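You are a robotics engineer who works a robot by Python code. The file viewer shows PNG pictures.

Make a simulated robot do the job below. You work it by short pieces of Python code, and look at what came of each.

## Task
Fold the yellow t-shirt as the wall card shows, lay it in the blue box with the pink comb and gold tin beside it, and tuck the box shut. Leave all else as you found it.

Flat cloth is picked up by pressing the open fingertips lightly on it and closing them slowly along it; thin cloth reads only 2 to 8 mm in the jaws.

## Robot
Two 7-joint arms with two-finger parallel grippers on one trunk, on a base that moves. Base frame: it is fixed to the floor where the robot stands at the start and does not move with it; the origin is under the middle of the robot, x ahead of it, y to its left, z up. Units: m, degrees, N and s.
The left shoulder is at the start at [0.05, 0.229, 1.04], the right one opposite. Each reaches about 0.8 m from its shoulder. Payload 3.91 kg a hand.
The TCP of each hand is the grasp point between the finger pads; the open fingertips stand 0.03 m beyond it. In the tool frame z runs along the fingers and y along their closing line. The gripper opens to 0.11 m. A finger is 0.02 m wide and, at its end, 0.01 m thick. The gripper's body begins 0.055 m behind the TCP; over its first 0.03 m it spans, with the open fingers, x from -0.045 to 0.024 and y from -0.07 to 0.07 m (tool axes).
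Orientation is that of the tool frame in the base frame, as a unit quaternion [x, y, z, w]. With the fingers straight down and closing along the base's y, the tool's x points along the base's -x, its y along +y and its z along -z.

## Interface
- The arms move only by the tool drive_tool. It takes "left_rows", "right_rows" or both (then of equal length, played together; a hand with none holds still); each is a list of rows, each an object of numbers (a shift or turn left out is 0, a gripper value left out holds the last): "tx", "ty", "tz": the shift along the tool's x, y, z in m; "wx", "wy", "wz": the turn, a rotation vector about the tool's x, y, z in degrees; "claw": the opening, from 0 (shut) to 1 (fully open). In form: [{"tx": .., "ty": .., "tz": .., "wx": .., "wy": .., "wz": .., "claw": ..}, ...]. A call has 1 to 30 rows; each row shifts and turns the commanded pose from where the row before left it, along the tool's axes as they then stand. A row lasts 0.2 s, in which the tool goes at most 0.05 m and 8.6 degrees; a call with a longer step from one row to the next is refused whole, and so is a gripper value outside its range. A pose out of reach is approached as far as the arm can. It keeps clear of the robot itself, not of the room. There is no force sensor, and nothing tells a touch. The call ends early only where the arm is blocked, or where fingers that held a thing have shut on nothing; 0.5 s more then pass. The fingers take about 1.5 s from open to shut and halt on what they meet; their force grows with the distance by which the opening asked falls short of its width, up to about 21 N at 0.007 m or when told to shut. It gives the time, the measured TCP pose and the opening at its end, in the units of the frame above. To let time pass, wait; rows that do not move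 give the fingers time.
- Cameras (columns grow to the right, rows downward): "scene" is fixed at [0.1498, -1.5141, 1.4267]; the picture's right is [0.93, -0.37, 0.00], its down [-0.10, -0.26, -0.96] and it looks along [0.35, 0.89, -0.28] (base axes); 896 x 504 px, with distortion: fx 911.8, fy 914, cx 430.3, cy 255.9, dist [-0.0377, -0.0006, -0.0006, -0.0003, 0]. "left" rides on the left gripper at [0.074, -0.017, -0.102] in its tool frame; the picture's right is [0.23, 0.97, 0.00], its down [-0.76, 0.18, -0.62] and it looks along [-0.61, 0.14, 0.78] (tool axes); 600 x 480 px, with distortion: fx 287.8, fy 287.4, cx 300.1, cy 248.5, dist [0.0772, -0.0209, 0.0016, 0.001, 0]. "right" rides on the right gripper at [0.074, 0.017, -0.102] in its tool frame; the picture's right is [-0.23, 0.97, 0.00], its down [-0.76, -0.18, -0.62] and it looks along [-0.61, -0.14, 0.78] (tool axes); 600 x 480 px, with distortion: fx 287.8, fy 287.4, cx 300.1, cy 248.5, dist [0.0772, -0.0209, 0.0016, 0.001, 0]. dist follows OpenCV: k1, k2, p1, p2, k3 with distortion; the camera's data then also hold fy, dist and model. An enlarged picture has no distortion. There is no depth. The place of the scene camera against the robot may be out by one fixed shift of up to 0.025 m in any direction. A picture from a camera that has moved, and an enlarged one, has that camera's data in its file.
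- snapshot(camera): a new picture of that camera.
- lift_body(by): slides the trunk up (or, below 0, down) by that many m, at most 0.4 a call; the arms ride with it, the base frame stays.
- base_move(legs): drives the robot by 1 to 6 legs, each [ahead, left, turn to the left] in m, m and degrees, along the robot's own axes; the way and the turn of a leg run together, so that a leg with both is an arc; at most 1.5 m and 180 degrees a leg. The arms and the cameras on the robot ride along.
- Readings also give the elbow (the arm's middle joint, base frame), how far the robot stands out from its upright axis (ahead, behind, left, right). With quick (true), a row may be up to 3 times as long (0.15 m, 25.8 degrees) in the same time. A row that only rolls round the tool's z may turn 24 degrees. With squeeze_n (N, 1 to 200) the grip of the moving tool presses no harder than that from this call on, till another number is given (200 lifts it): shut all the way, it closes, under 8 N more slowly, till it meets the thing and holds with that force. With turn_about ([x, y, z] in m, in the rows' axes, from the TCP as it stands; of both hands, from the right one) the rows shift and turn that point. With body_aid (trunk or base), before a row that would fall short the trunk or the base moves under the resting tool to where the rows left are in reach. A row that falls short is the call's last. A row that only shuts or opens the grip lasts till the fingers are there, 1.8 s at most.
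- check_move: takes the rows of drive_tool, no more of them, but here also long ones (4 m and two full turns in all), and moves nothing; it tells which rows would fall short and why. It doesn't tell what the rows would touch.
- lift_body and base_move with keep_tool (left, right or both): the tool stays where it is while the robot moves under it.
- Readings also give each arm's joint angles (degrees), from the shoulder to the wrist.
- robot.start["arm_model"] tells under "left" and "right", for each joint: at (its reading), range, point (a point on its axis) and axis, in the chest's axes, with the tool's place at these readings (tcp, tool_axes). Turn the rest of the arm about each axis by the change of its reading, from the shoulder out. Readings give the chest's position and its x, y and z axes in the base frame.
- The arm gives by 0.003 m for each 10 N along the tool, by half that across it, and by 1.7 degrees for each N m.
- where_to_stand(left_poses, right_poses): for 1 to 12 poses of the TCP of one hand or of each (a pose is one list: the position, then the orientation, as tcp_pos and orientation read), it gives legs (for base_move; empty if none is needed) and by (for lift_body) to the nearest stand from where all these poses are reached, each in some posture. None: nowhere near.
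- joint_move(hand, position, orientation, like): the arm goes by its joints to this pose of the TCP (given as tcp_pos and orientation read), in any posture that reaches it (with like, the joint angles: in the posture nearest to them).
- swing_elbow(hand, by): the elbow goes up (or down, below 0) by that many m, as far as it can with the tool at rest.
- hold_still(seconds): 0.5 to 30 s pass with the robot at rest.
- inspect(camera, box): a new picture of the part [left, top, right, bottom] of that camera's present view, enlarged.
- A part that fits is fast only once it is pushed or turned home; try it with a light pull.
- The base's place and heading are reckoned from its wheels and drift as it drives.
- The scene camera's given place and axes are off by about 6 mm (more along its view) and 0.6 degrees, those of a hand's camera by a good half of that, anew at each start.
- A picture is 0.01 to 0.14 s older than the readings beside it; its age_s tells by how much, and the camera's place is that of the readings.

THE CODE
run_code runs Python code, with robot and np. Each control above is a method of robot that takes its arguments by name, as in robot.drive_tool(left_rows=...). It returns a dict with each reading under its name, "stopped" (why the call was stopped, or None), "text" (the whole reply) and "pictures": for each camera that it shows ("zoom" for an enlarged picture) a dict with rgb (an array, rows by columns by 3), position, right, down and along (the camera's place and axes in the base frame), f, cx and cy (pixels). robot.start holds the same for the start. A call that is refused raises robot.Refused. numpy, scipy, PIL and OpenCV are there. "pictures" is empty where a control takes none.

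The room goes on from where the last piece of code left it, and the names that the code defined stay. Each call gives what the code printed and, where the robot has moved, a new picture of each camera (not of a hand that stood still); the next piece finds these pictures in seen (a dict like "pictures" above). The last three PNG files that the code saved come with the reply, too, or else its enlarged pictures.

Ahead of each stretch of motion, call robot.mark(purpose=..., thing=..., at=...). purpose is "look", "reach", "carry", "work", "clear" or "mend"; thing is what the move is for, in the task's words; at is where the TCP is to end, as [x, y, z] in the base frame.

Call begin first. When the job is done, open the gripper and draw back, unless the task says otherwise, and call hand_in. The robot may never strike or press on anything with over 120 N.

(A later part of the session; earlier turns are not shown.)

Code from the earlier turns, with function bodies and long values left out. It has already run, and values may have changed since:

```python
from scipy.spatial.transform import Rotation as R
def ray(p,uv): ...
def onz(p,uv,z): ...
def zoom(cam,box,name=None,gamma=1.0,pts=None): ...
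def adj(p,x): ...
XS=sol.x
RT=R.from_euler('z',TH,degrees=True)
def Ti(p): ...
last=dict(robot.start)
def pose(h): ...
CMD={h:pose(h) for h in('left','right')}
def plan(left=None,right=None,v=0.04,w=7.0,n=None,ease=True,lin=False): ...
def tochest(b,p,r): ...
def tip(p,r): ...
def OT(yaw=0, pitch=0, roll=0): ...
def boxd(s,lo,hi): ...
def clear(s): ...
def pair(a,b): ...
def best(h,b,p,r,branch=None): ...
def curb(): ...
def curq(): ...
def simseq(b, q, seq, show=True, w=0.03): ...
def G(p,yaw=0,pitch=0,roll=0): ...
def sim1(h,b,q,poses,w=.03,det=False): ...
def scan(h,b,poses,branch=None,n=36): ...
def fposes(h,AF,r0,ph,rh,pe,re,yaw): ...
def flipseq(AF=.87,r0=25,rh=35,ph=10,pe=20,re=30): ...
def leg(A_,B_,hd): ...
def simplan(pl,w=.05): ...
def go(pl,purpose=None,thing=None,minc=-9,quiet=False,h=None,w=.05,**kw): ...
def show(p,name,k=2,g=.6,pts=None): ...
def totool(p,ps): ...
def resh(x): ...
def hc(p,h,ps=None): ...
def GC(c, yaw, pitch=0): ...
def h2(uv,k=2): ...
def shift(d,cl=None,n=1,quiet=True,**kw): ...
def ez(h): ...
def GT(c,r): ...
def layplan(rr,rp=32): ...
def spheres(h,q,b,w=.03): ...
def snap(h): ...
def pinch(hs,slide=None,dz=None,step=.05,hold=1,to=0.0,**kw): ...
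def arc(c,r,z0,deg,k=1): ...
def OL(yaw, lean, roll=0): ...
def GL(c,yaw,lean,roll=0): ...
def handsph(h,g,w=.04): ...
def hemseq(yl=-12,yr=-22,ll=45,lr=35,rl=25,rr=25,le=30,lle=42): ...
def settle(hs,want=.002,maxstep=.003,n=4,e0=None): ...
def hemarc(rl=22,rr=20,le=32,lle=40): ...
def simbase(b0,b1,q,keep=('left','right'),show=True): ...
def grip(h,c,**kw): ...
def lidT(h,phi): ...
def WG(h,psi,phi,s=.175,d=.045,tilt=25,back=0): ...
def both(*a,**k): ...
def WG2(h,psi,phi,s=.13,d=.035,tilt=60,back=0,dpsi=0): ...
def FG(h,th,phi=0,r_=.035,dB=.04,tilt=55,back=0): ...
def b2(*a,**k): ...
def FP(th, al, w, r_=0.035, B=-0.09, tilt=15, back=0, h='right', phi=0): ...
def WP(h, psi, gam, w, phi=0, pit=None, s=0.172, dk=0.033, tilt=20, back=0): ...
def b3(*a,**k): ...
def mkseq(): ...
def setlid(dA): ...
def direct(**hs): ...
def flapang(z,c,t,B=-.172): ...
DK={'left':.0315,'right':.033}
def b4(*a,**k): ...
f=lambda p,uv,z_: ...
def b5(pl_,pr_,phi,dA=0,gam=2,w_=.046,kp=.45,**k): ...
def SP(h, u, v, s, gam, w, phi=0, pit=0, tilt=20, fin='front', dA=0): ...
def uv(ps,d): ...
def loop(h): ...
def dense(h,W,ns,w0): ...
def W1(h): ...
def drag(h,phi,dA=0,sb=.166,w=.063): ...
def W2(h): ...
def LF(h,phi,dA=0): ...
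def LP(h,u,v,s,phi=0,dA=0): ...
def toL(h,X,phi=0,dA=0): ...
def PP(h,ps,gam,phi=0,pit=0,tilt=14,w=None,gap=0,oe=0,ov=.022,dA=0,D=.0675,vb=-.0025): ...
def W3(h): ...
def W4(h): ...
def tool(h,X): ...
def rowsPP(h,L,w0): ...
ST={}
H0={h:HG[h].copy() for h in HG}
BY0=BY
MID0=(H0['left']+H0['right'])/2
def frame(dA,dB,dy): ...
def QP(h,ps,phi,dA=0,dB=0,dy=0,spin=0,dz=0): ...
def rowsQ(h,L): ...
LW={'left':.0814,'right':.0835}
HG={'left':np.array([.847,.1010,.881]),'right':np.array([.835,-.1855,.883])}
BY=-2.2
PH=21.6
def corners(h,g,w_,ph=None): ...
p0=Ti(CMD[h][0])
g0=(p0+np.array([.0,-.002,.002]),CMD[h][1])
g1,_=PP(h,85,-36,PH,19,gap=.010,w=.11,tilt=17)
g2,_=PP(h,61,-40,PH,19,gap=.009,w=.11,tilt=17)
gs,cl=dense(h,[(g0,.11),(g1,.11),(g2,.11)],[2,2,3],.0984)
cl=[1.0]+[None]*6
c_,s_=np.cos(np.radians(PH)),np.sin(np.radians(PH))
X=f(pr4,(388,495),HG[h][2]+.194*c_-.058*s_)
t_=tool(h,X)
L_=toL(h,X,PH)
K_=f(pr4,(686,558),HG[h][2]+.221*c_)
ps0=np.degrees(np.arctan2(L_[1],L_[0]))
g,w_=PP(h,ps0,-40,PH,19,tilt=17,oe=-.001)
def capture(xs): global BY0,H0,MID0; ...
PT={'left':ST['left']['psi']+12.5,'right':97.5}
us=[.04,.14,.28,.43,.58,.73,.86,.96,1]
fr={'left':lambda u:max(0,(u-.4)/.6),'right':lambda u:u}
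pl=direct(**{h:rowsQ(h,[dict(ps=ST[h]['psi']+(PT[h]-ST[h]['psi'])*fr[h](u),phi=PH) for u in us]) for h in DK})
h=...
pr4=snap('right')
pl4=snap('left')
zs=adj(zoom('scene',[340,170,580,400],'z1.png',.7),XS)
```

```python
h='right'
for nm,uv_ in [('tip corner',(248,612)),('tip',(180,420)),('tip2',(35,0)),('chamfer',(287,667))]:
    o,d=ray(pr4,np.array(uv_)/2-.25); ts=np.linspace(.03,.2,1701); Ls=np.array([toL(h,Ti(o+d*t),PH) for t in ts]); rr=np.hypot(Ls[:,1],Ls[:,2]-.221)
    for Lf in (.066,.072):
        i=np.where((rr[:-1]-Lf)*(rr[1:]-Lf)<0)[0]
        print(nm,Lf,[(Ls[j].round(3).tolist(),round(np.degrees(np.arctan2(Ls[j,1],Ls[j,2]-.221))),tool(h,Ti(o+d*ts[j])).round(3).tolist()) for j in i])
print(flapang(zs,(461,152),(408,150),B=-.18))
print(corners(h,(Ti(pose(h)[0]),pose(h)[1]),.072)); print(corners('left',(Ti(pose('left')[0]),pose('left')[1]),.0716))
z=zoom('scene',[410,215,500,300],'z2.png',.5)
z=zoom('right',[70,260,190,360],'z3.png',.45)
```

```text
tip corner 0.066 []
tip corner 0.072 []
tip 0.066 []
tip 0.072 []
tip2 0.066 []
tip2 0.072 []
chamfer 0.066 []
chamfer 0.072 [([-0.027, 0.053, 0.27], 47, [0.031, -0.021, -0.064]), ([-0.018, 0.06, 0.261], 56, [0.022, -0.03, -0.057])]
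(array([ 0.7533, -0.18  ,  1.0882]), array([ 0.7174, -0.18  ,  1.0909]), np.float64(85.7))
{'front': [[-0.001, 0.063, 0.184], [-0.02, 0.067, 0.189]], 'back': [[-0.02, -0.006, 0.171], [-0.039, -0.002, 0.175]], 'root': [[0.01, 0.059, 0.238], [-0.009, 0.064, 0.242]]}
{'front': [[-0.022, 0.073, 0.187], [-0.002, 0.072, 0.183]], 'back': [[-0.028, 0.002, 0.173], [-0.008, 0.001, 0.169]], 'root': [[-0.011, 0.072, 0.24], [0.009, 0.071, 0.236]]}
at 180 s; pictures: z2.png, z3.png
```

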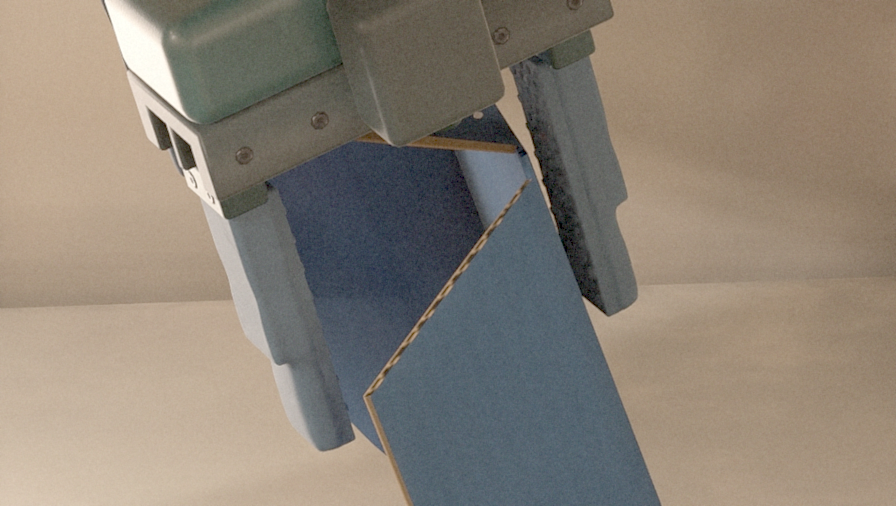

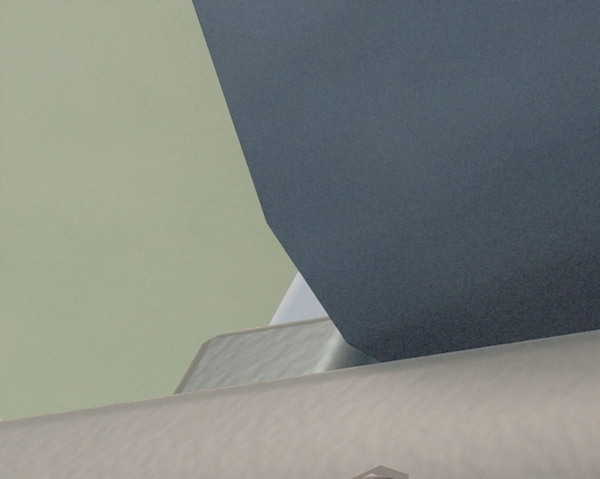

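```python
h='right'; p0=Ti(CMD[h][0])
K_=dict(tilt=30,ov=.019)
g0=(p0+np.array([-.001,-.003,.001]),CMD[h][1])
g1,_=PP(h,82,-24,PH,21,gap=.010,w=.10,tilt=24,ov=.02); g2,_=PP(h,61.5,-36,PH,21,gap=.008,w=.11,**K_)
for g,w_ in((g0,.09),(g1,.10),(g2,.11)): print(corners(h,g,w_))
print(PP(h,61.5,-36,PH,21,**K_)[1])
gs,cl=dense(h,[(g0,.11),(g1,.11),(g2,.11)],[2,3,3],.072); cl=[1.0]+[None]*7
pl=direct(right=(gs,cl))
go(pl,'mend','right wing of the blue box',w=.11)
pr4=snap('right'); show(pr4,'r.png',2,.6)
zs=adj(zoom('scene',[340,170,580,400],'z1.png',.7),XS)
```

```text
{'front': [[0.004, 0.072, 0.186], [-0.015, 0.077, 0.19]], 'back': [[-0.02, -0.014, 0.171], [-0.039, -0.01, 0.176]], 'root': [[0.015, 0.068, 0.24], [-0.004, 0.073, 0.244]]}
{'front': [[0.02, 0.073, 0.185], [0.003, 0.081, 0.194]], 'back': [[-0.026, -0.016, 0.173], [-0.042, -0.009, 0.181]], 'root': [[0.04, 0.064, 0.236], [0.024, 0.071, 0.244]]}
{'front': [[0.042, 0.062, 0.186], [0.028, 0.072, 0.196]], 'back': [[-0.028, -0.023, 0.173], [-0.042, -0.013, 0.184]], 'root': [[0.065, 0.045, 0.233], [0.051, 0.055, 0.243]]}
0.0897605741066651
sim {} {'right': ([109, 58, -111, 102, -65, 65, -90], [0.5, -0.45, 1.27])}
8 rows: every row is in reach
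right err mm [-0.7 -0.2 -0.9] deg 0.4
left tcp [0.7397 0.0941 1.0523] z [ 0.33 -0.21 -0.92] y [ 0.93 -0.08  0.35] w 0.0712 elb [0.579 0.417 1.248] q [96.3, 34.6, -96.1, 110.6, 77.7, -69.3, -18.7]
right tcp [ 0.7425 -0.1912  1.0643] z [ 0.05  0.4  -0.91] y [0.77 0.56 0.29] w 0.1096 elb [ 0.5   -0.455  1.269] q [107.6, 58.2, -109.8, 102.0, -65.1, 65.8, -90.5]
t 182.3 base [0.2704 0.0217] -12.1 chest z 1.2209 out [0.53, 0.3, 0.45, 0.55] stopped None
at 182 s; pictures: scene, right, r.png, z1.png
```

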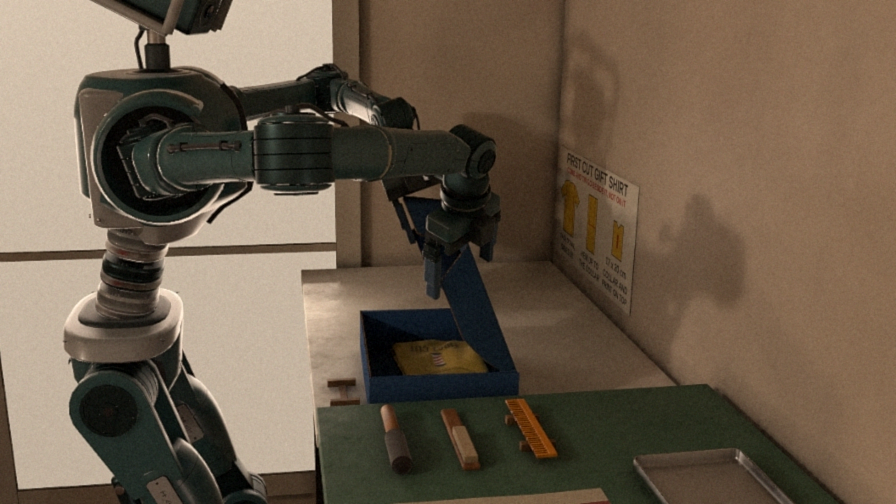

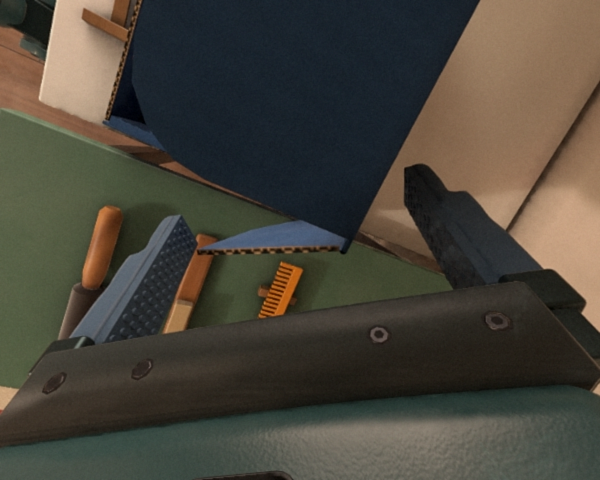

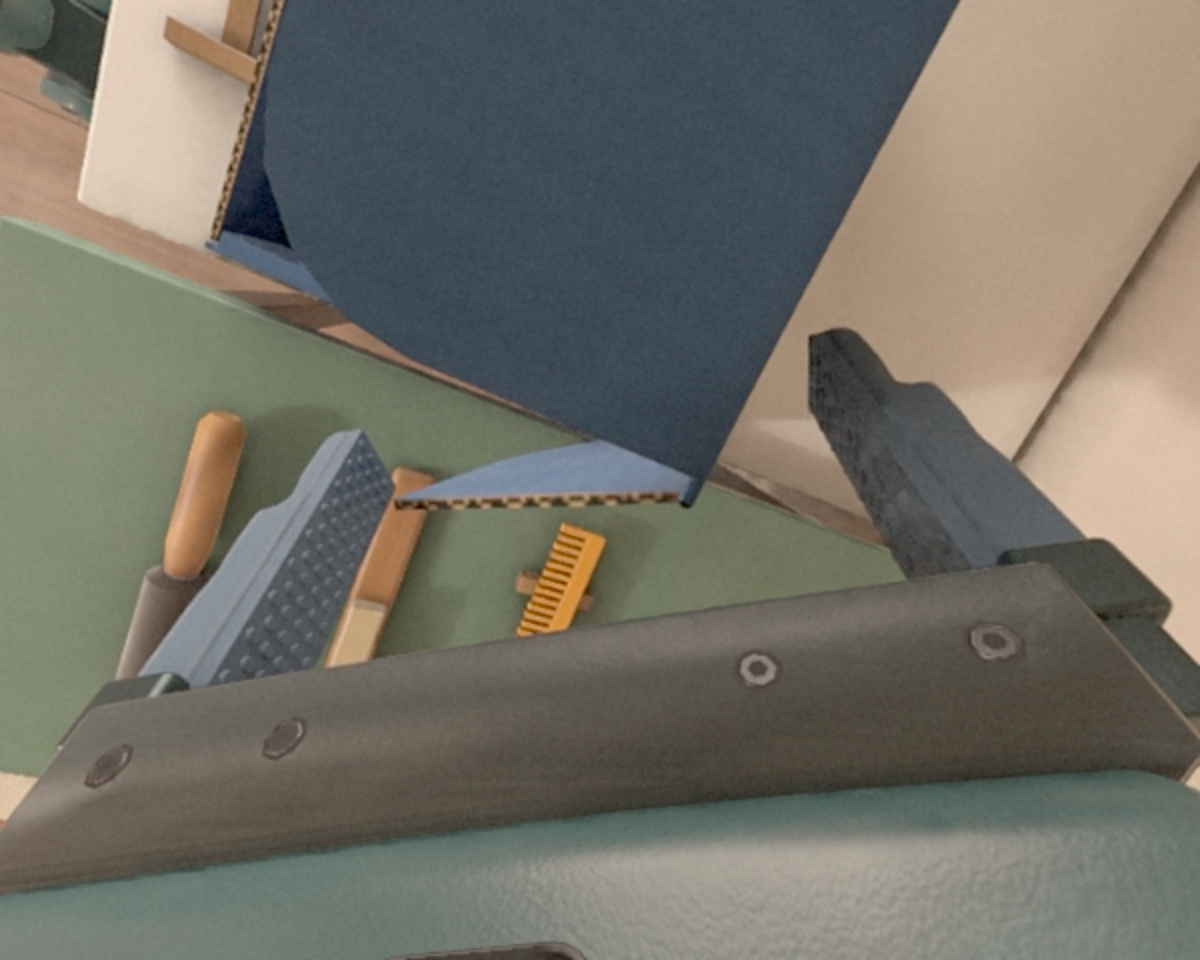

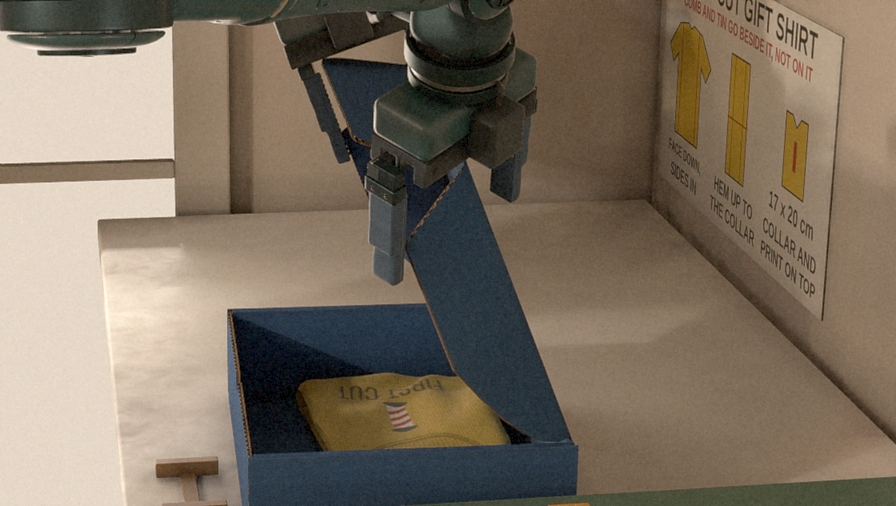

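```python
h='right'
X=f(pr4,(395,503),HG[h][2]+.195*c_-.060*s_); t_=tool(h,X); L_=toL(h,X,PH); print('corner',X,'tool',t_.round(4),'lid',L_.round(4))
K2=f(pr4,(688,505),HG[h][2]+.221*c_); print('lid corner',toL(h,K2,PH).round(4))
ps0=np.degrees(np.arctan2(L_[1],L_[0])); print(ps0)
g,w_=PP(h,ps0,-36,PH,21,oe=-.002,**K_); print(g[0],w_,corners(h,g,w_))
if abs(t_[0])<.007:
    pl=direct(right=([g]*4,[(w_+.004)/.11,(w_-.007)/.11,None,None])); LW[h]=w_-.007
    go(pl,'mend','right wing of the blue box',w=.09,squeeze_n=7,quiet=True)
    print(last['right_gripper_width']); z2=zoom('right',[130,200,270,330],'z2.png',.6)
    if last['right_gripper_width']>w_-.0055:
        SL=ST['left']; capture({'left':-.003,'right':.001})
        ST[h]['C']=LF(h,PH)[0].inv().apply(Ti(pose(h)[0])+(RT.inv()*pose(h)[1]).apply([.001,-last['right_gripper_width']/2,.011])-HG[h])
        us=[.05,.17,.34,.52,.70,.86,.96,1]
        pl=direct(right=rowsQ(h,[dict(ps=ST[h]['psi']+(98-ST[h]['psi'])*u,phi=PH) for u in us]))
        print([r.get('claw') for r in pl[h][0]],corners(h,*QP(h,98,PH)))
        go(pl,'work','right wing of the blue box',w=.08)
pr4=snap('right'); show(pr4,'r.png',2,.6); pl4=snap('left')
zs=adj(zoom('scene',[340,170,580,400],'z1.png',.7),XS)
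```

```text
corner [ 0.7069 -0.2149  1.0422] tool [-0.0009 -0.0473  0.0089] lid [0.0343 0.0594 0.1947]
lid corner [ 0.0001 -0.002   0.2202]
59.983168090752194
[ 0.7427 -0.1959  1.064 ] 0.08743552141980504 {'front': [[0.041, 0.054, 0.184], [0.027, 0.064, 0.195]], 'back': [[-0.016, -0.013, 0.173], [-0.03, -0.003, 0.183]], 'root': [[0.063, 0.037, 0.232], [0.049, 0.047, 0.242]]}
sim {} {'right': ([108, 59, -110, 102, -65, 66, -91], [0.5, -0.46, 1.27])}
4 rows: every row is in reach
right err mm [-0.9 -1.  -0.5] deg 0.3
0.086
left C [-0.0138  0.0724  0.1921] psi 100.8 K [-0.027   0.0021  0.1723]
right C [0.0362 0.0574 0.1957] psi 57.8 K [-0.028  -0.0022  0.1822]
[None, None, 0.6884141803136995, None, 0.6342991891800481, None, 0.5909365068445359, None] {'front': [[-0.003, 0.065, 0.185], [-0.021, 0.066, 0.194]], 'back': [[-0.011, -0.004, 0.174], [-0.029, -0.003, 0.183]], 'root': [[0.02, 0.065, 0.235], [0.002, 0.066, 0.243]]}
sim {} {'right': ([111, 64, -115, 118, -86, 49, -42], [0.47, -0.47, 1.27])}
8 rows: every row is in reach
right err mm [-0.2 -0.2 -1.1] deg 0.4
left tcp [0.7399 0.0942 1.0526] z [ 0.33 -0.21 -0.92] y [ 0.93 -0.08  0.35] w 0.0712 elb [0.579 0.417 1.248] q [96.3, 34.5, -96.1, 110.5, 77.8, -69.5, -18.5]
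right tcp [ 0.7316 -0.1748  1.0596] z [ 0.34  0.41 -0.84] y [ 0.93 -0.    0.38] w 0.0708 elb [ 0.469 -0.475  1.267] q [111.4, 64.7, -115.4, 118.5, -86.2, 48.1, -41.8]
t 186.9 base [0.2704 0.0217] -12.1 chest z 1.2208 out [0.52, 0.3, 0.45, 0.57] stopped None
at 187 s; pictures: scene, right, z2.png, r.png, z1.png
```

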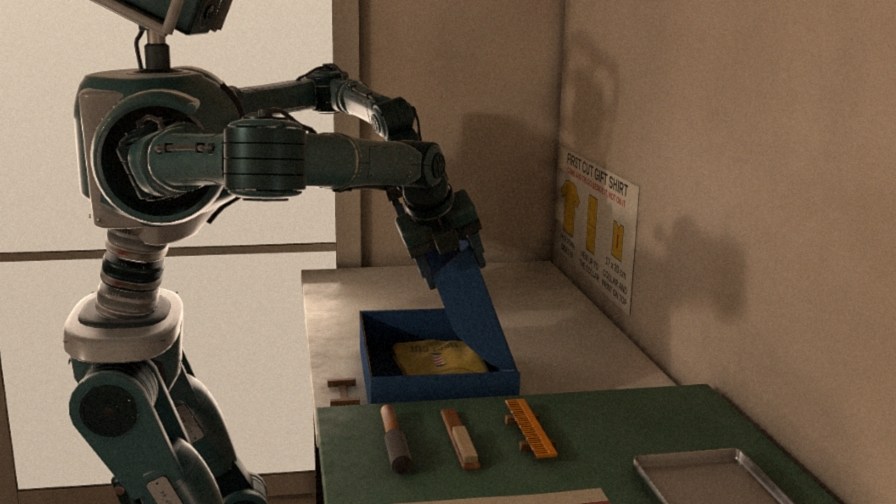

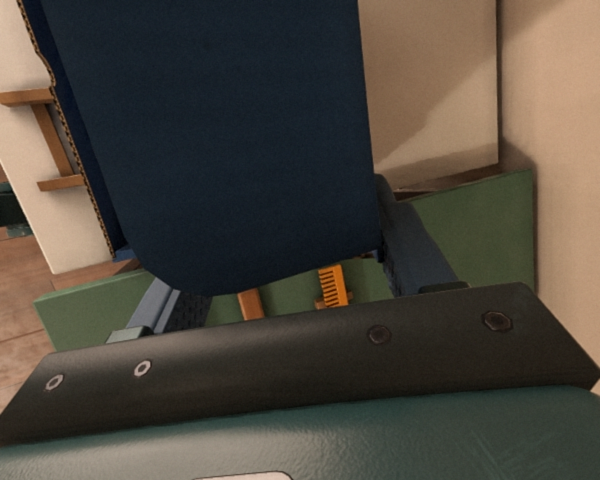

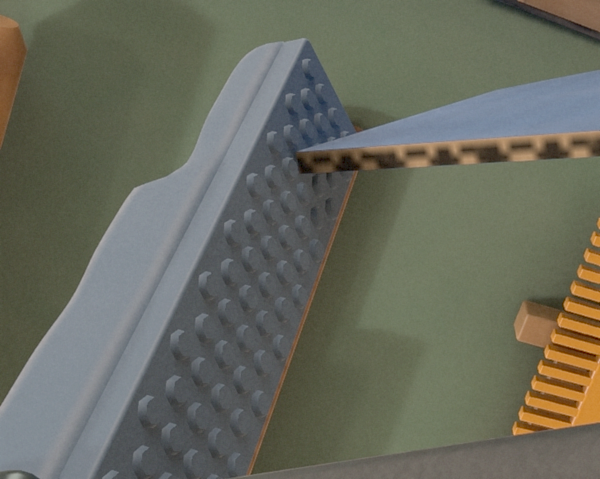

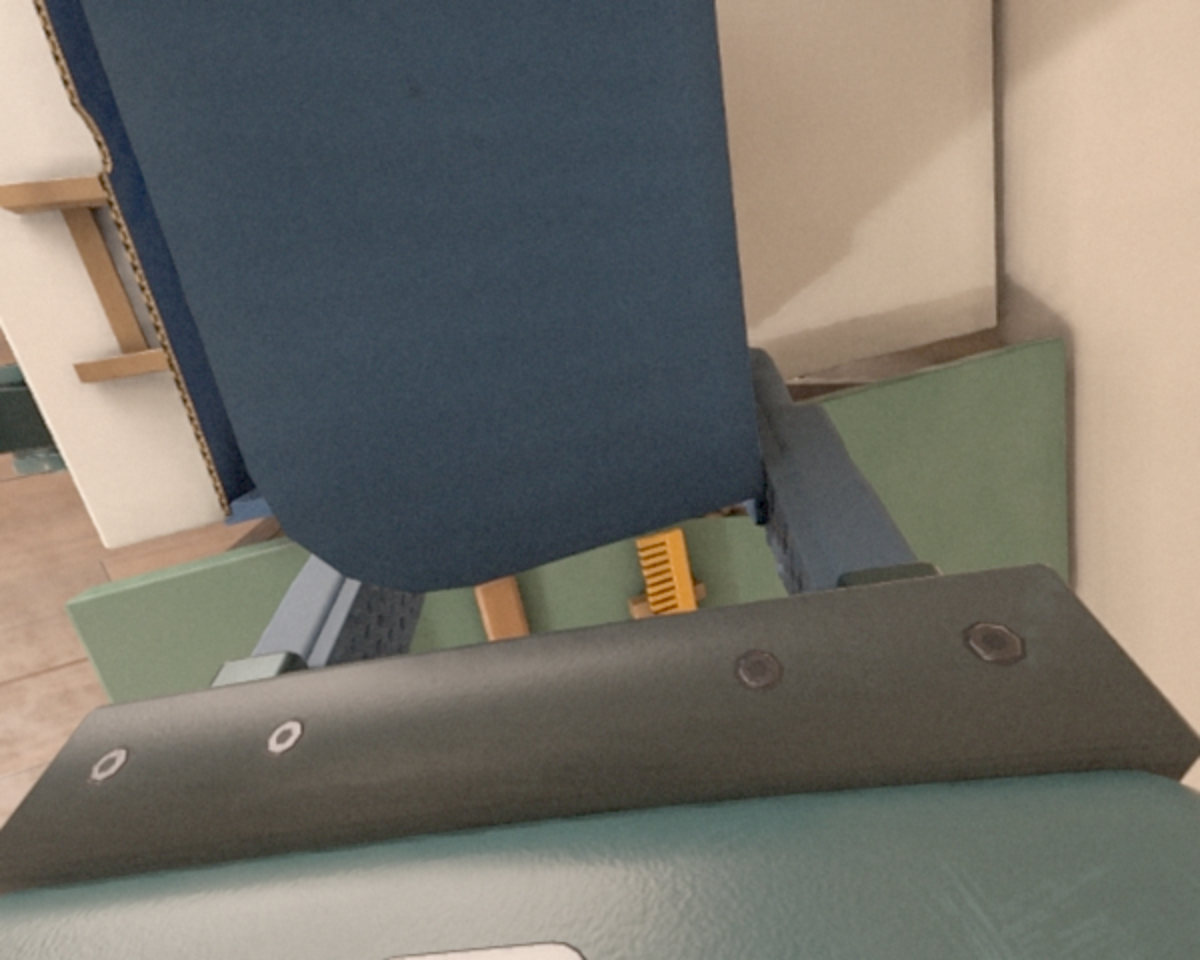

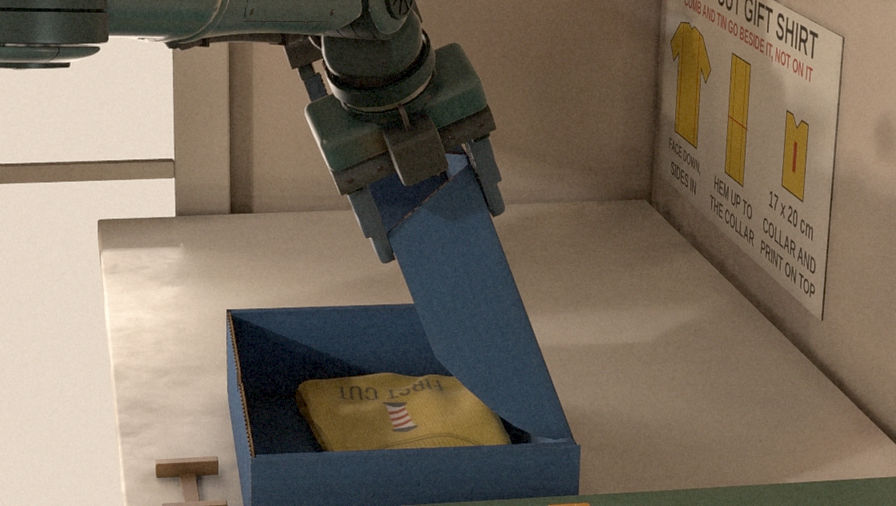

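```python
print('R lid corner',toL('right',f(pr4,(760,522),HG['right'][2]+.221*c_),PH).round(4),'R front outer',toL('right',f(pr4,(226,522),.883)).round(4))
show(pl4,'l.png',2,.6)
for h in DK: print(h,corners(h,(Ti(pose(h)[0]),pose(h)[1]),last[h+'_gripper_width']))
capture({'left':-.003,'right':.001})
def LD(h,phi):
    u=(phi-PH)/(57-PH); return QP(h,ST[h]['psi'],phi,dA=.024*u,dB=.010*u,dy=1.0*u,spin=(7 if h=='left' else 0)*u)
_=simseq(curb(),curq(),[('p%d'%t,{h:LD(h,t)[0] for h in DK}) for t in(35,45,52,57)],w=.07)
```

```text
R lid corner [ 0.0021 -0.003   0.2198] R front outer [0.0086 0.2302 0.    ]
left {'front': [[-0.022, 0.072, 0.187], [-0.002, 0.072, 0.183]], 'back': [[-0.028, 0.002, 0.173], [-0.008, 0.001, 0.169]], 'root': [[-0.011, 0.071, 0.241], [0.008, 0.07, 0.237]]}
right {'front': [[-0.003, 0.067, 0.184], [-0.021, 0.067, 0.193]], 'back': [[-0.011, -0.004, 0.173], [-0.029, -0.003, 0.182]], 'root': [[0.02, 0.066, 0.234], [0.002, 0.067, 0.243]]}
left C [-0.0138  0.072   0.1923] psi 100.9 K [-0.0268  0.0017  0.1724]
right C [-0.0099  0.0669  0.1953] psi 98.4 K [-0.0279 -0.0035  0.1812]
p35 {} {}
     left [  92   40 -101  125   52  -65   -3] elb [0.57 0.44 1.23]
     right [ 107   71 -120  131 -118   39  -25] elb [ 0.44 -0.49  1.25]
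p45 {} {}
     left [  85   42 -106  131   29  -65    6] elb [0.56 0.45 1.19]
     right [  96   74 -119  137 -151   37   -8] elb [ 0.43 -0.5   1.22]
p52 {'lbox': 0.039, 'rbox': 0.046} {}
     left [  79   43 -109  133   12  -66   11] elb [0.55 0.45 1.17]
     right [  36   75  -65  138 -164   40  -16] elb [ 0.39 -0.5   1.15]
p57 {'lbox': 0.023, 'rbox': 0.03} {}
     left [  74   43 -111  132    0  -67   14] elb [0.54 0.46 1.15]
     right [  -4   60  -26  137 -164   40  -38] elb [ 0.33 -0.47  1.06]
at 187 s; pictures: l.png
```

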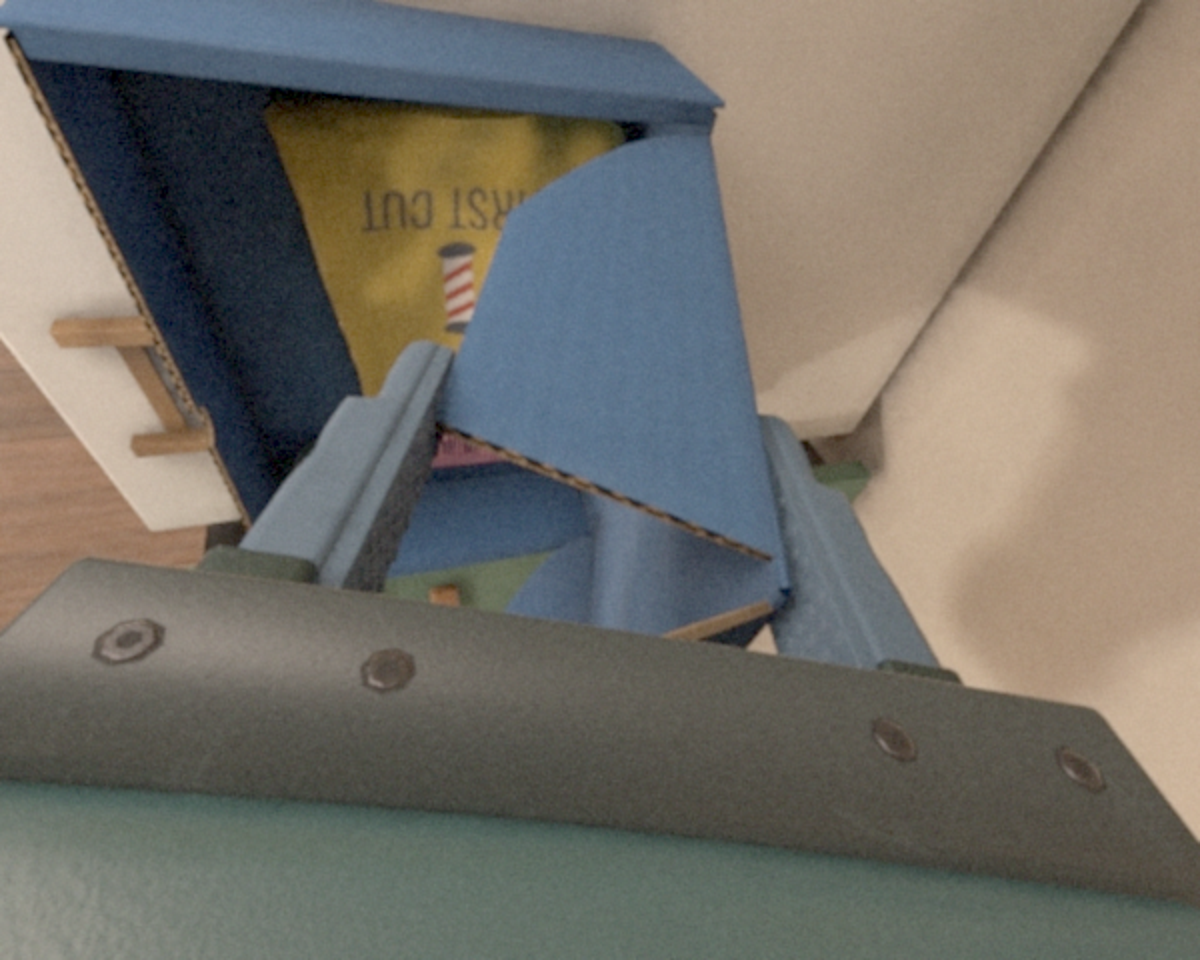

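```python
def LD(h,phi):
    u=min(1,(phi-PH)/(46-PH)); return QP(h,ST[h]['psi'],phi,dA=.022*u**1.3,dB=.010*u,dy=1.0*u,spin=(6 if h=='left' else 0)*u,dz=-.0006*u)
phs=[22.6,25,28,31.3,34.6,38,41,43.7,45.4,46]
pl=direct(**{h:([LD(h,t)[0] for t in phs],[None]*len(phs)) for h in DK})
go(pl,'work','lid of the blue box',h='right',w=.07)
pr4=snap('right'); show(pr4,'r.png',2,.6); pl4=snap('left'); show(pl4,'l.png',2,.6)
zs=adj(zoom('scene',[340,220,560,410],'z1.png',.6),XS)
```

```text
sim {} {'left': ([83, 44, -105, 131, 27, -64, 6], [0.55, 0.46, 1.19]), 'right': ([94, 73, -118, 136, -154, 36, -7], [0.43, -0.49, 1.22])}
10 rows: every row is in reach
left err mm [-0.5 -0.5  2.6] deg 0.4
right err mm [-1.4 -1.  -1. ] deg 0.4
left tcp [0.6985 0.1042 0.9935] z [ 0.66 -0.31 -0.69] y [ 0.72 -0.03  0.7 ] w 0.0712 elb [0.551 0.455 1.189] q [83.4, 43.3, -105.0, 131.0, 26.5, -63.4, 6.1]
right tcp [ 0.6906 -0.1661  1.0005] z [ 0.66  0.41 -0.63] y [0.69 0.02 0.73] w 0.0708 elb [ 0.433 -0.495  1.216] q [92.0, 73.7, -116.6, 136.0, -154.1, 36.7, -6.7]
t 189.3 base [0.2704 0.0217] -12.1 chest z 1.2209 out [0.49, 0.3, 0.49, 0.59] stopped None
at 189 s; pictures: scene, right, left, r.png, l.png, z1.png
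```

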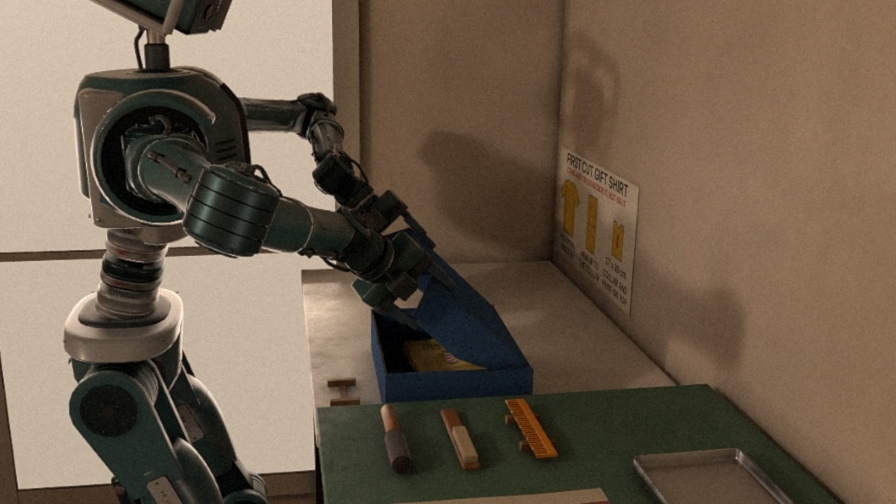

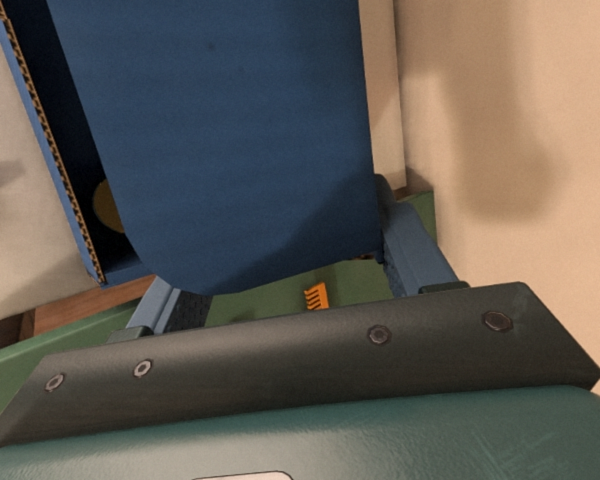

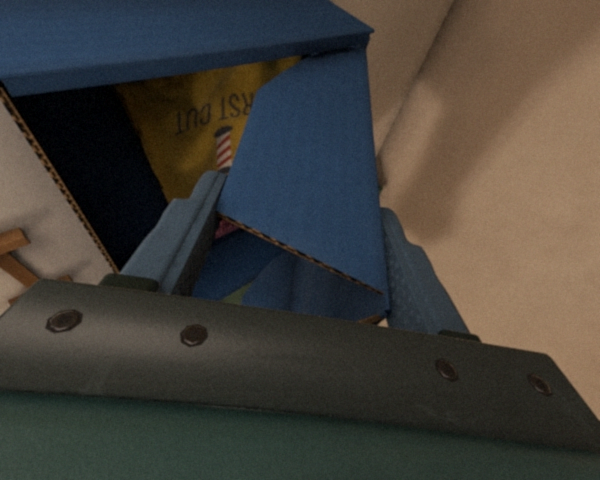

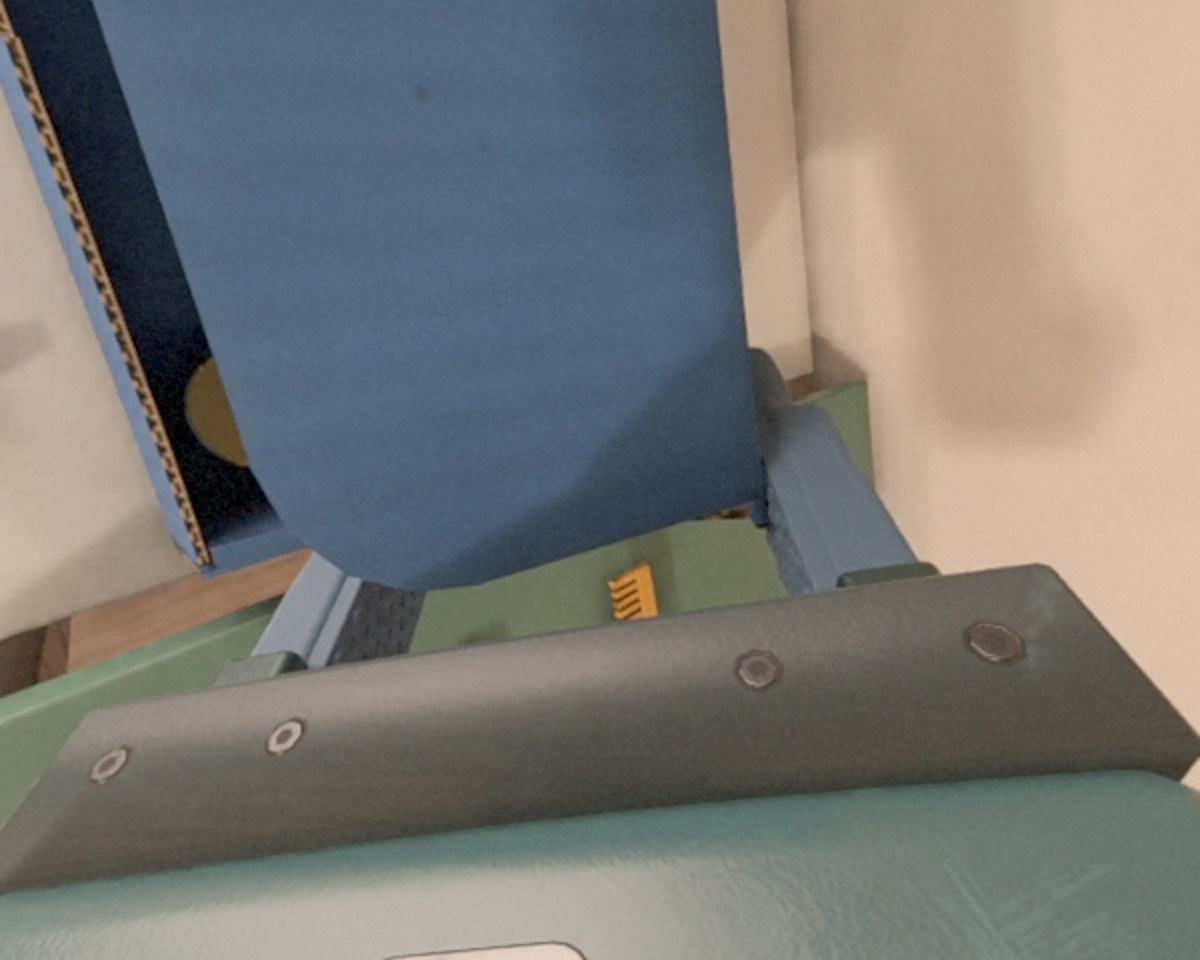

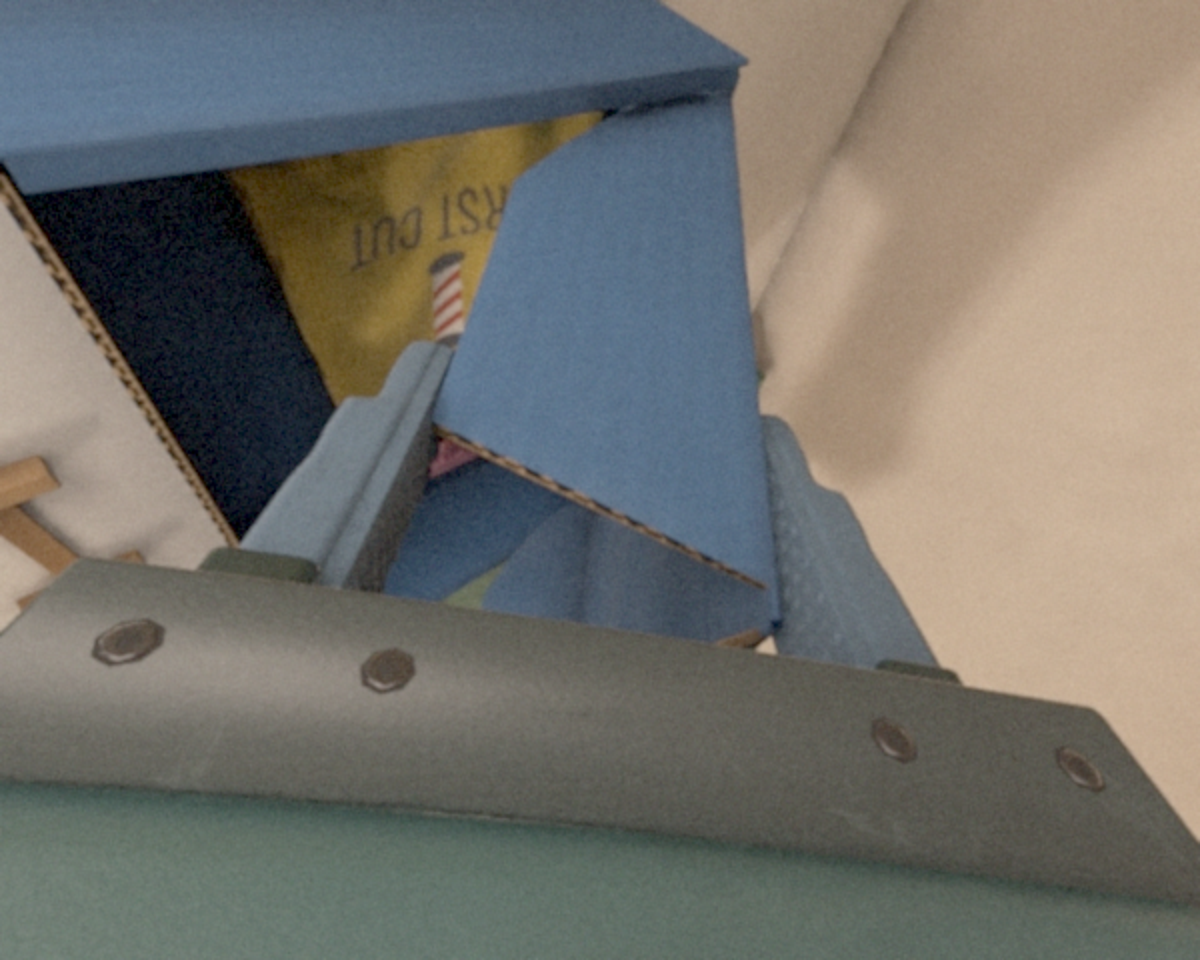

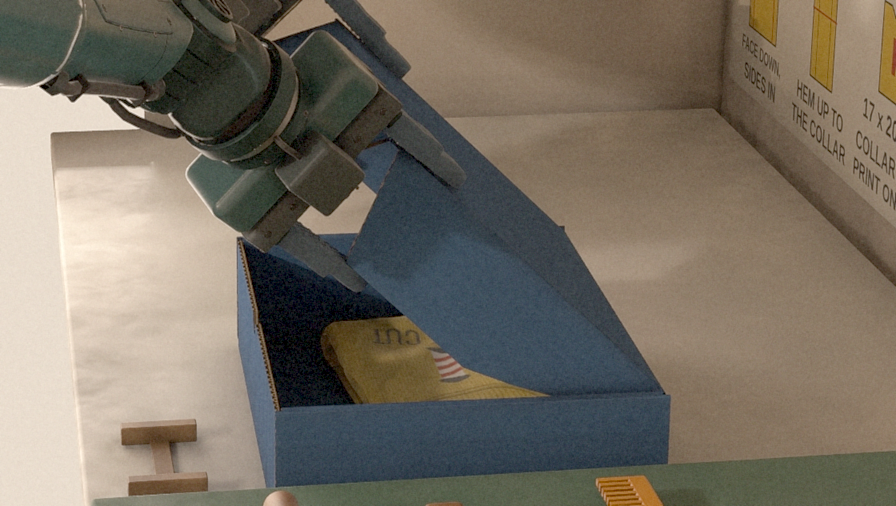

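```python
print(frame(.022,.010,1.0))
print('L back outer',f(pl4,(748,62),.879),'inner front',f(pl4,(22,194),.879),'inner back',f(pl4,(733,91),.879),'front wall',f(pl4,(3,172),.879),f(pl4,(232,540),.879))
print('R front outer',f(pr4,(203,576),.883),'front wall',f(pr4,(203,562),.883),f(pr4,(12,40),.883))
for nm,uv_ in [('FL',(237,238)),('FR',(275,411)),('BR',(670,396)),('BL hinge',(563,227))]: print(nm,Ti(onz(zs,uv_,.881)).round(4))
Hn,byn=frame(.022,.010,1.0)
FH=dict(A=.866,z=.884,yaw=-1.2,B=-.032)
def CP(phi,th,a=.06,r_=.05,B=-.075,tilt=10,back=0,dw=0,dp=0):
    # right hand: back pad's tip edge on the lid's top (a short of the crease), front pad's tip edge on the flap (r_ from it)
    ph,t=np.radians(phi),np.radians(phi+th); el=np.array([-np.sin(ph),0,np.cos(ph)]); nl=np.array([np.cos(ph),0,np.sin(ph)]); ef=np.array([-np.sin(t),0,np.cos(t)]); nf=np.array([np.cos(t),0,np.sin(t)])
    Pb=el*(.222-a)+.0015*nl; Pf=el*.222+ef*r_+.0015*nf; d=Pb-Pf; w_=np.linalg.norm(d); pit=np.degrees(np.arctan2(d[2],d[0]))+dp
    Rz=R.from_euler('z',FH['yaw'],degrees=True); r=RT*Rz*RT.inv()*OT(-90,pit,tilt); rt=RT.inv()*r; w_+=dw
    kb=np.array([FH['A'],FH['B'],FH['z']])+Rz.apply(Pb+np.array([0,B-FH['B'],0]))
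    return (kb-rt.apply([-.008*np.sign(tilt),w_/2,.03+back]),r),w_,pit
for a in [(58,57),(60,75),(64,95),(68,106),(74,102)]: g,w_,p_=CP(*a); print(a,g[0].round(3),round(w_,3),round(p_,1))
BS=lambda gap=0,z_=.862: G((.866+.0125+gap,-.035,z_),-90,6,-25)
LDe=lambda phi: QP('left',ST['left']['psi'],phi,dA=.022,dB=.010,dy=1.0,spin=6)[0]
seq=[('out',dict(right=G((.685,-.215,1.0),-90,35,25),left=LDe(50))),('up',dict(right=G((.66,-.17,1.03),-90,12,15),left=LDe(56))),('hov',dict(right=CP(58,57,back=.025)[0],left=LDe(58))),('on',dict(right=CP(58,57)[0])),
 ('lout',dict(left=G((.70,.16,.97),-90,45,-25))),('lup',dict(left=G((.82,.12,.99),-90,20,-25))),('lh',dict(left=BS(.012,.91))),('bs',dict(left=BS()))]+[('t%d'%a[0],dict(right=CP(*a)[0])) for a in [(60,75),(64,95),(68,106),(74,102)]]
_=simseq(curb(),curq(),seq,w=.07)
```

```text
({'left': array([0.8665, 0.1111, 0.881 ]), 'right': array([ 0.8595, -0.1756,  0.883 ])}, -1.2000000000000002)
L back outer [0.8702 0.1152 0.879 ] inner front [0.6393 0.1131 0.879 ] inner back [0.8669 0.1059 0.879 ] front wall [0.6387 0.1176 0.879 ] [ 0.6343 -0.0284  0.879 ]
R front outer [ 0.6286 -0.1826  0.883 ] front wall [ 0.6298 -0.1784  0.883 ] [ 0.6335 -0.0387  0.883 ]
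FL [0.641  0.1172 0.881 ]
FR [ 0.6327 -0.1784  0.881 ]
BR [ 0.8604 -0.1907  0.881 ]
BL hinge [0.8668 0.1073 0.881 ]
(58, 57) [ 0.683 -0.069  1.007] 0.098 -6.3
(60, 75) [ 0.679 -0.068  0.994] 0.089 3.6
(64, 95) [ 0.675 -0.068  0.976] 0.077 16.0
(68, 106) [ 0.671 -0.068  0.96 ] 0.069 24.4
(74, 102) [ 0.663 -0.068  0.94 ] 0.072 28.8
out {'lbox': 0.046} {}
     right [ 107   88 -120  134 -109   38  -45] elb [ 0.36 -0.51  1.22]
     left [  80   43 -107  132   17  -65    9] elb [0.55 0.46 1.17]
up {'lbox': 0.026} {}
     right [ 114   66 -114  130  -87   64  -29] elb [ 0.46 -0.48  1.27]
     left [  74   43 -110  133    2  -68   13] elb [0.54 0.45 1.15]
hov {'lbox': 0.02} {}
     right [ 107   36 -111  107  -70   69  -23] elb [ 0.58 -0.37  1.29]
     left [  72   43 -111  132   -3  -69   14] elb [0.54 0.45 1.14]
on {'lbox': 0.02} {}
     right [ 104   35 -113  107  -73   66  -22] elb [ 0.58 -0.36  1.28]
lout {'lbox': 0.03} {}
     left [  86   64 -112  136   21  -43    2] elb [0.47 0.52 1.2 ]
lup {'llid': 0.007} {}
     left [ 101   38 -113   96   97  -41  -41] elb [0.57 0.43 1.26]
lh {'llid': -0.036} {}
     left [  82   -4 -103   33  116  -58  -63] elb [0.62 0.21 1.18]
bs {'llid': -0.033, 'lbox': 0.046} {}
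     left [  78   -4 -105   33  115  -54  -64] elb [0.62 0.21 1.15]
t60 {'llid': -0.027, 'lbox': 0.046} {}
     right [ 106   36 -116  115  -86   59  -13] elb [ 0.58 -0.37  1.28]
t64 {'llid': -0.027, 'lbox': 0.046, 'rbox': 0.048} {}
     right [ 106   36 -121  123 -109   55    4] elb [ 0.58 -0.37  1.28]
t68 {'llid': -0.027, 'lbox': 0.046, 'rbox': 0.028} {}
     right [ 103   35 -124  128 -127   57   16] elb [ 0.58 -0.37  1.27]
t74 {'llid': -0.027, 'lbox': 0.046, 'rbox': 0.008} {}
     right [  99   34 -126  130 -140   61   24] elb [ 0.59 -0.36  1.25]
at 189 s; pictures: none, as the robot has not moved
```

```python
FH=dict(A=.8625,z=.883,yaw=-1.3,B=-.0375)
p0=Ti(CMD['right'][0])
pl=plan(right=[(p0+np.array([-.002,-.012,.003]),CMD['right'][1],.89),G((.69,-.215,.995),-90,35,25),G((.665,-.195,1.035),-90,12,16),CP(57,57,back=.028)[0]],
        left=[LDe(46.2),LDe(49),LDe(54),LDe(57)],v=.035,w=7)
go(pl,'reach','front flap of the blue box',h='right',w=.08)
pr4=snap('right'); show(pr4,'r.png',2,.6); pl4=snap('left'); show(pl4,'l.png',2,.6)
zs=adj(zoom('scene',[320,220,560,410],'z1.png',.6),XS)
```

```text
sim {'lbox': 0.019} {'left': ([73, 43, -110, 132, 0, -69, 13], [0.54, 0.45, 1.14]), 'right': ([107, 36, -111, 106, -68, 69, -24], [0.58, -0.37, 1.29])}
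12 rows: every row is in reach
left err mm [-0.2 -0.7  2.1] deg 0.7
right err mm [-0.7 -0.5 -1.4] deg 0.2
left tcp [0.6807 0.1044 0.9596] z [ 0.78 -0.31 -0.55] y [ 0.57 -0.03  0.82] w 0.0712 elb [0.54  0.454 1.143] q [72.5, 43.0, -109.6, 132.5, -0.7, -68.4, 12.6]
right tcp [ 0.6846 -0.0737  1.0354] z [-0.12  0.18 -0.98] y [ 0.99 -0.03 -0.12] w 0.098 elb [ 0.579 -0.371  1.281] q [104.9, 36.8, -108.5, 106.6, -70.4, 71.2, -23.0]
t 192.9 base [0.2704 0.0217] -12.1 chest z 1.2209 out [0.48, 0.3, 0.49, 0.46] stopped None
at 193 s; pictures: scene, right, left, r.png, l.png, z1.png
```

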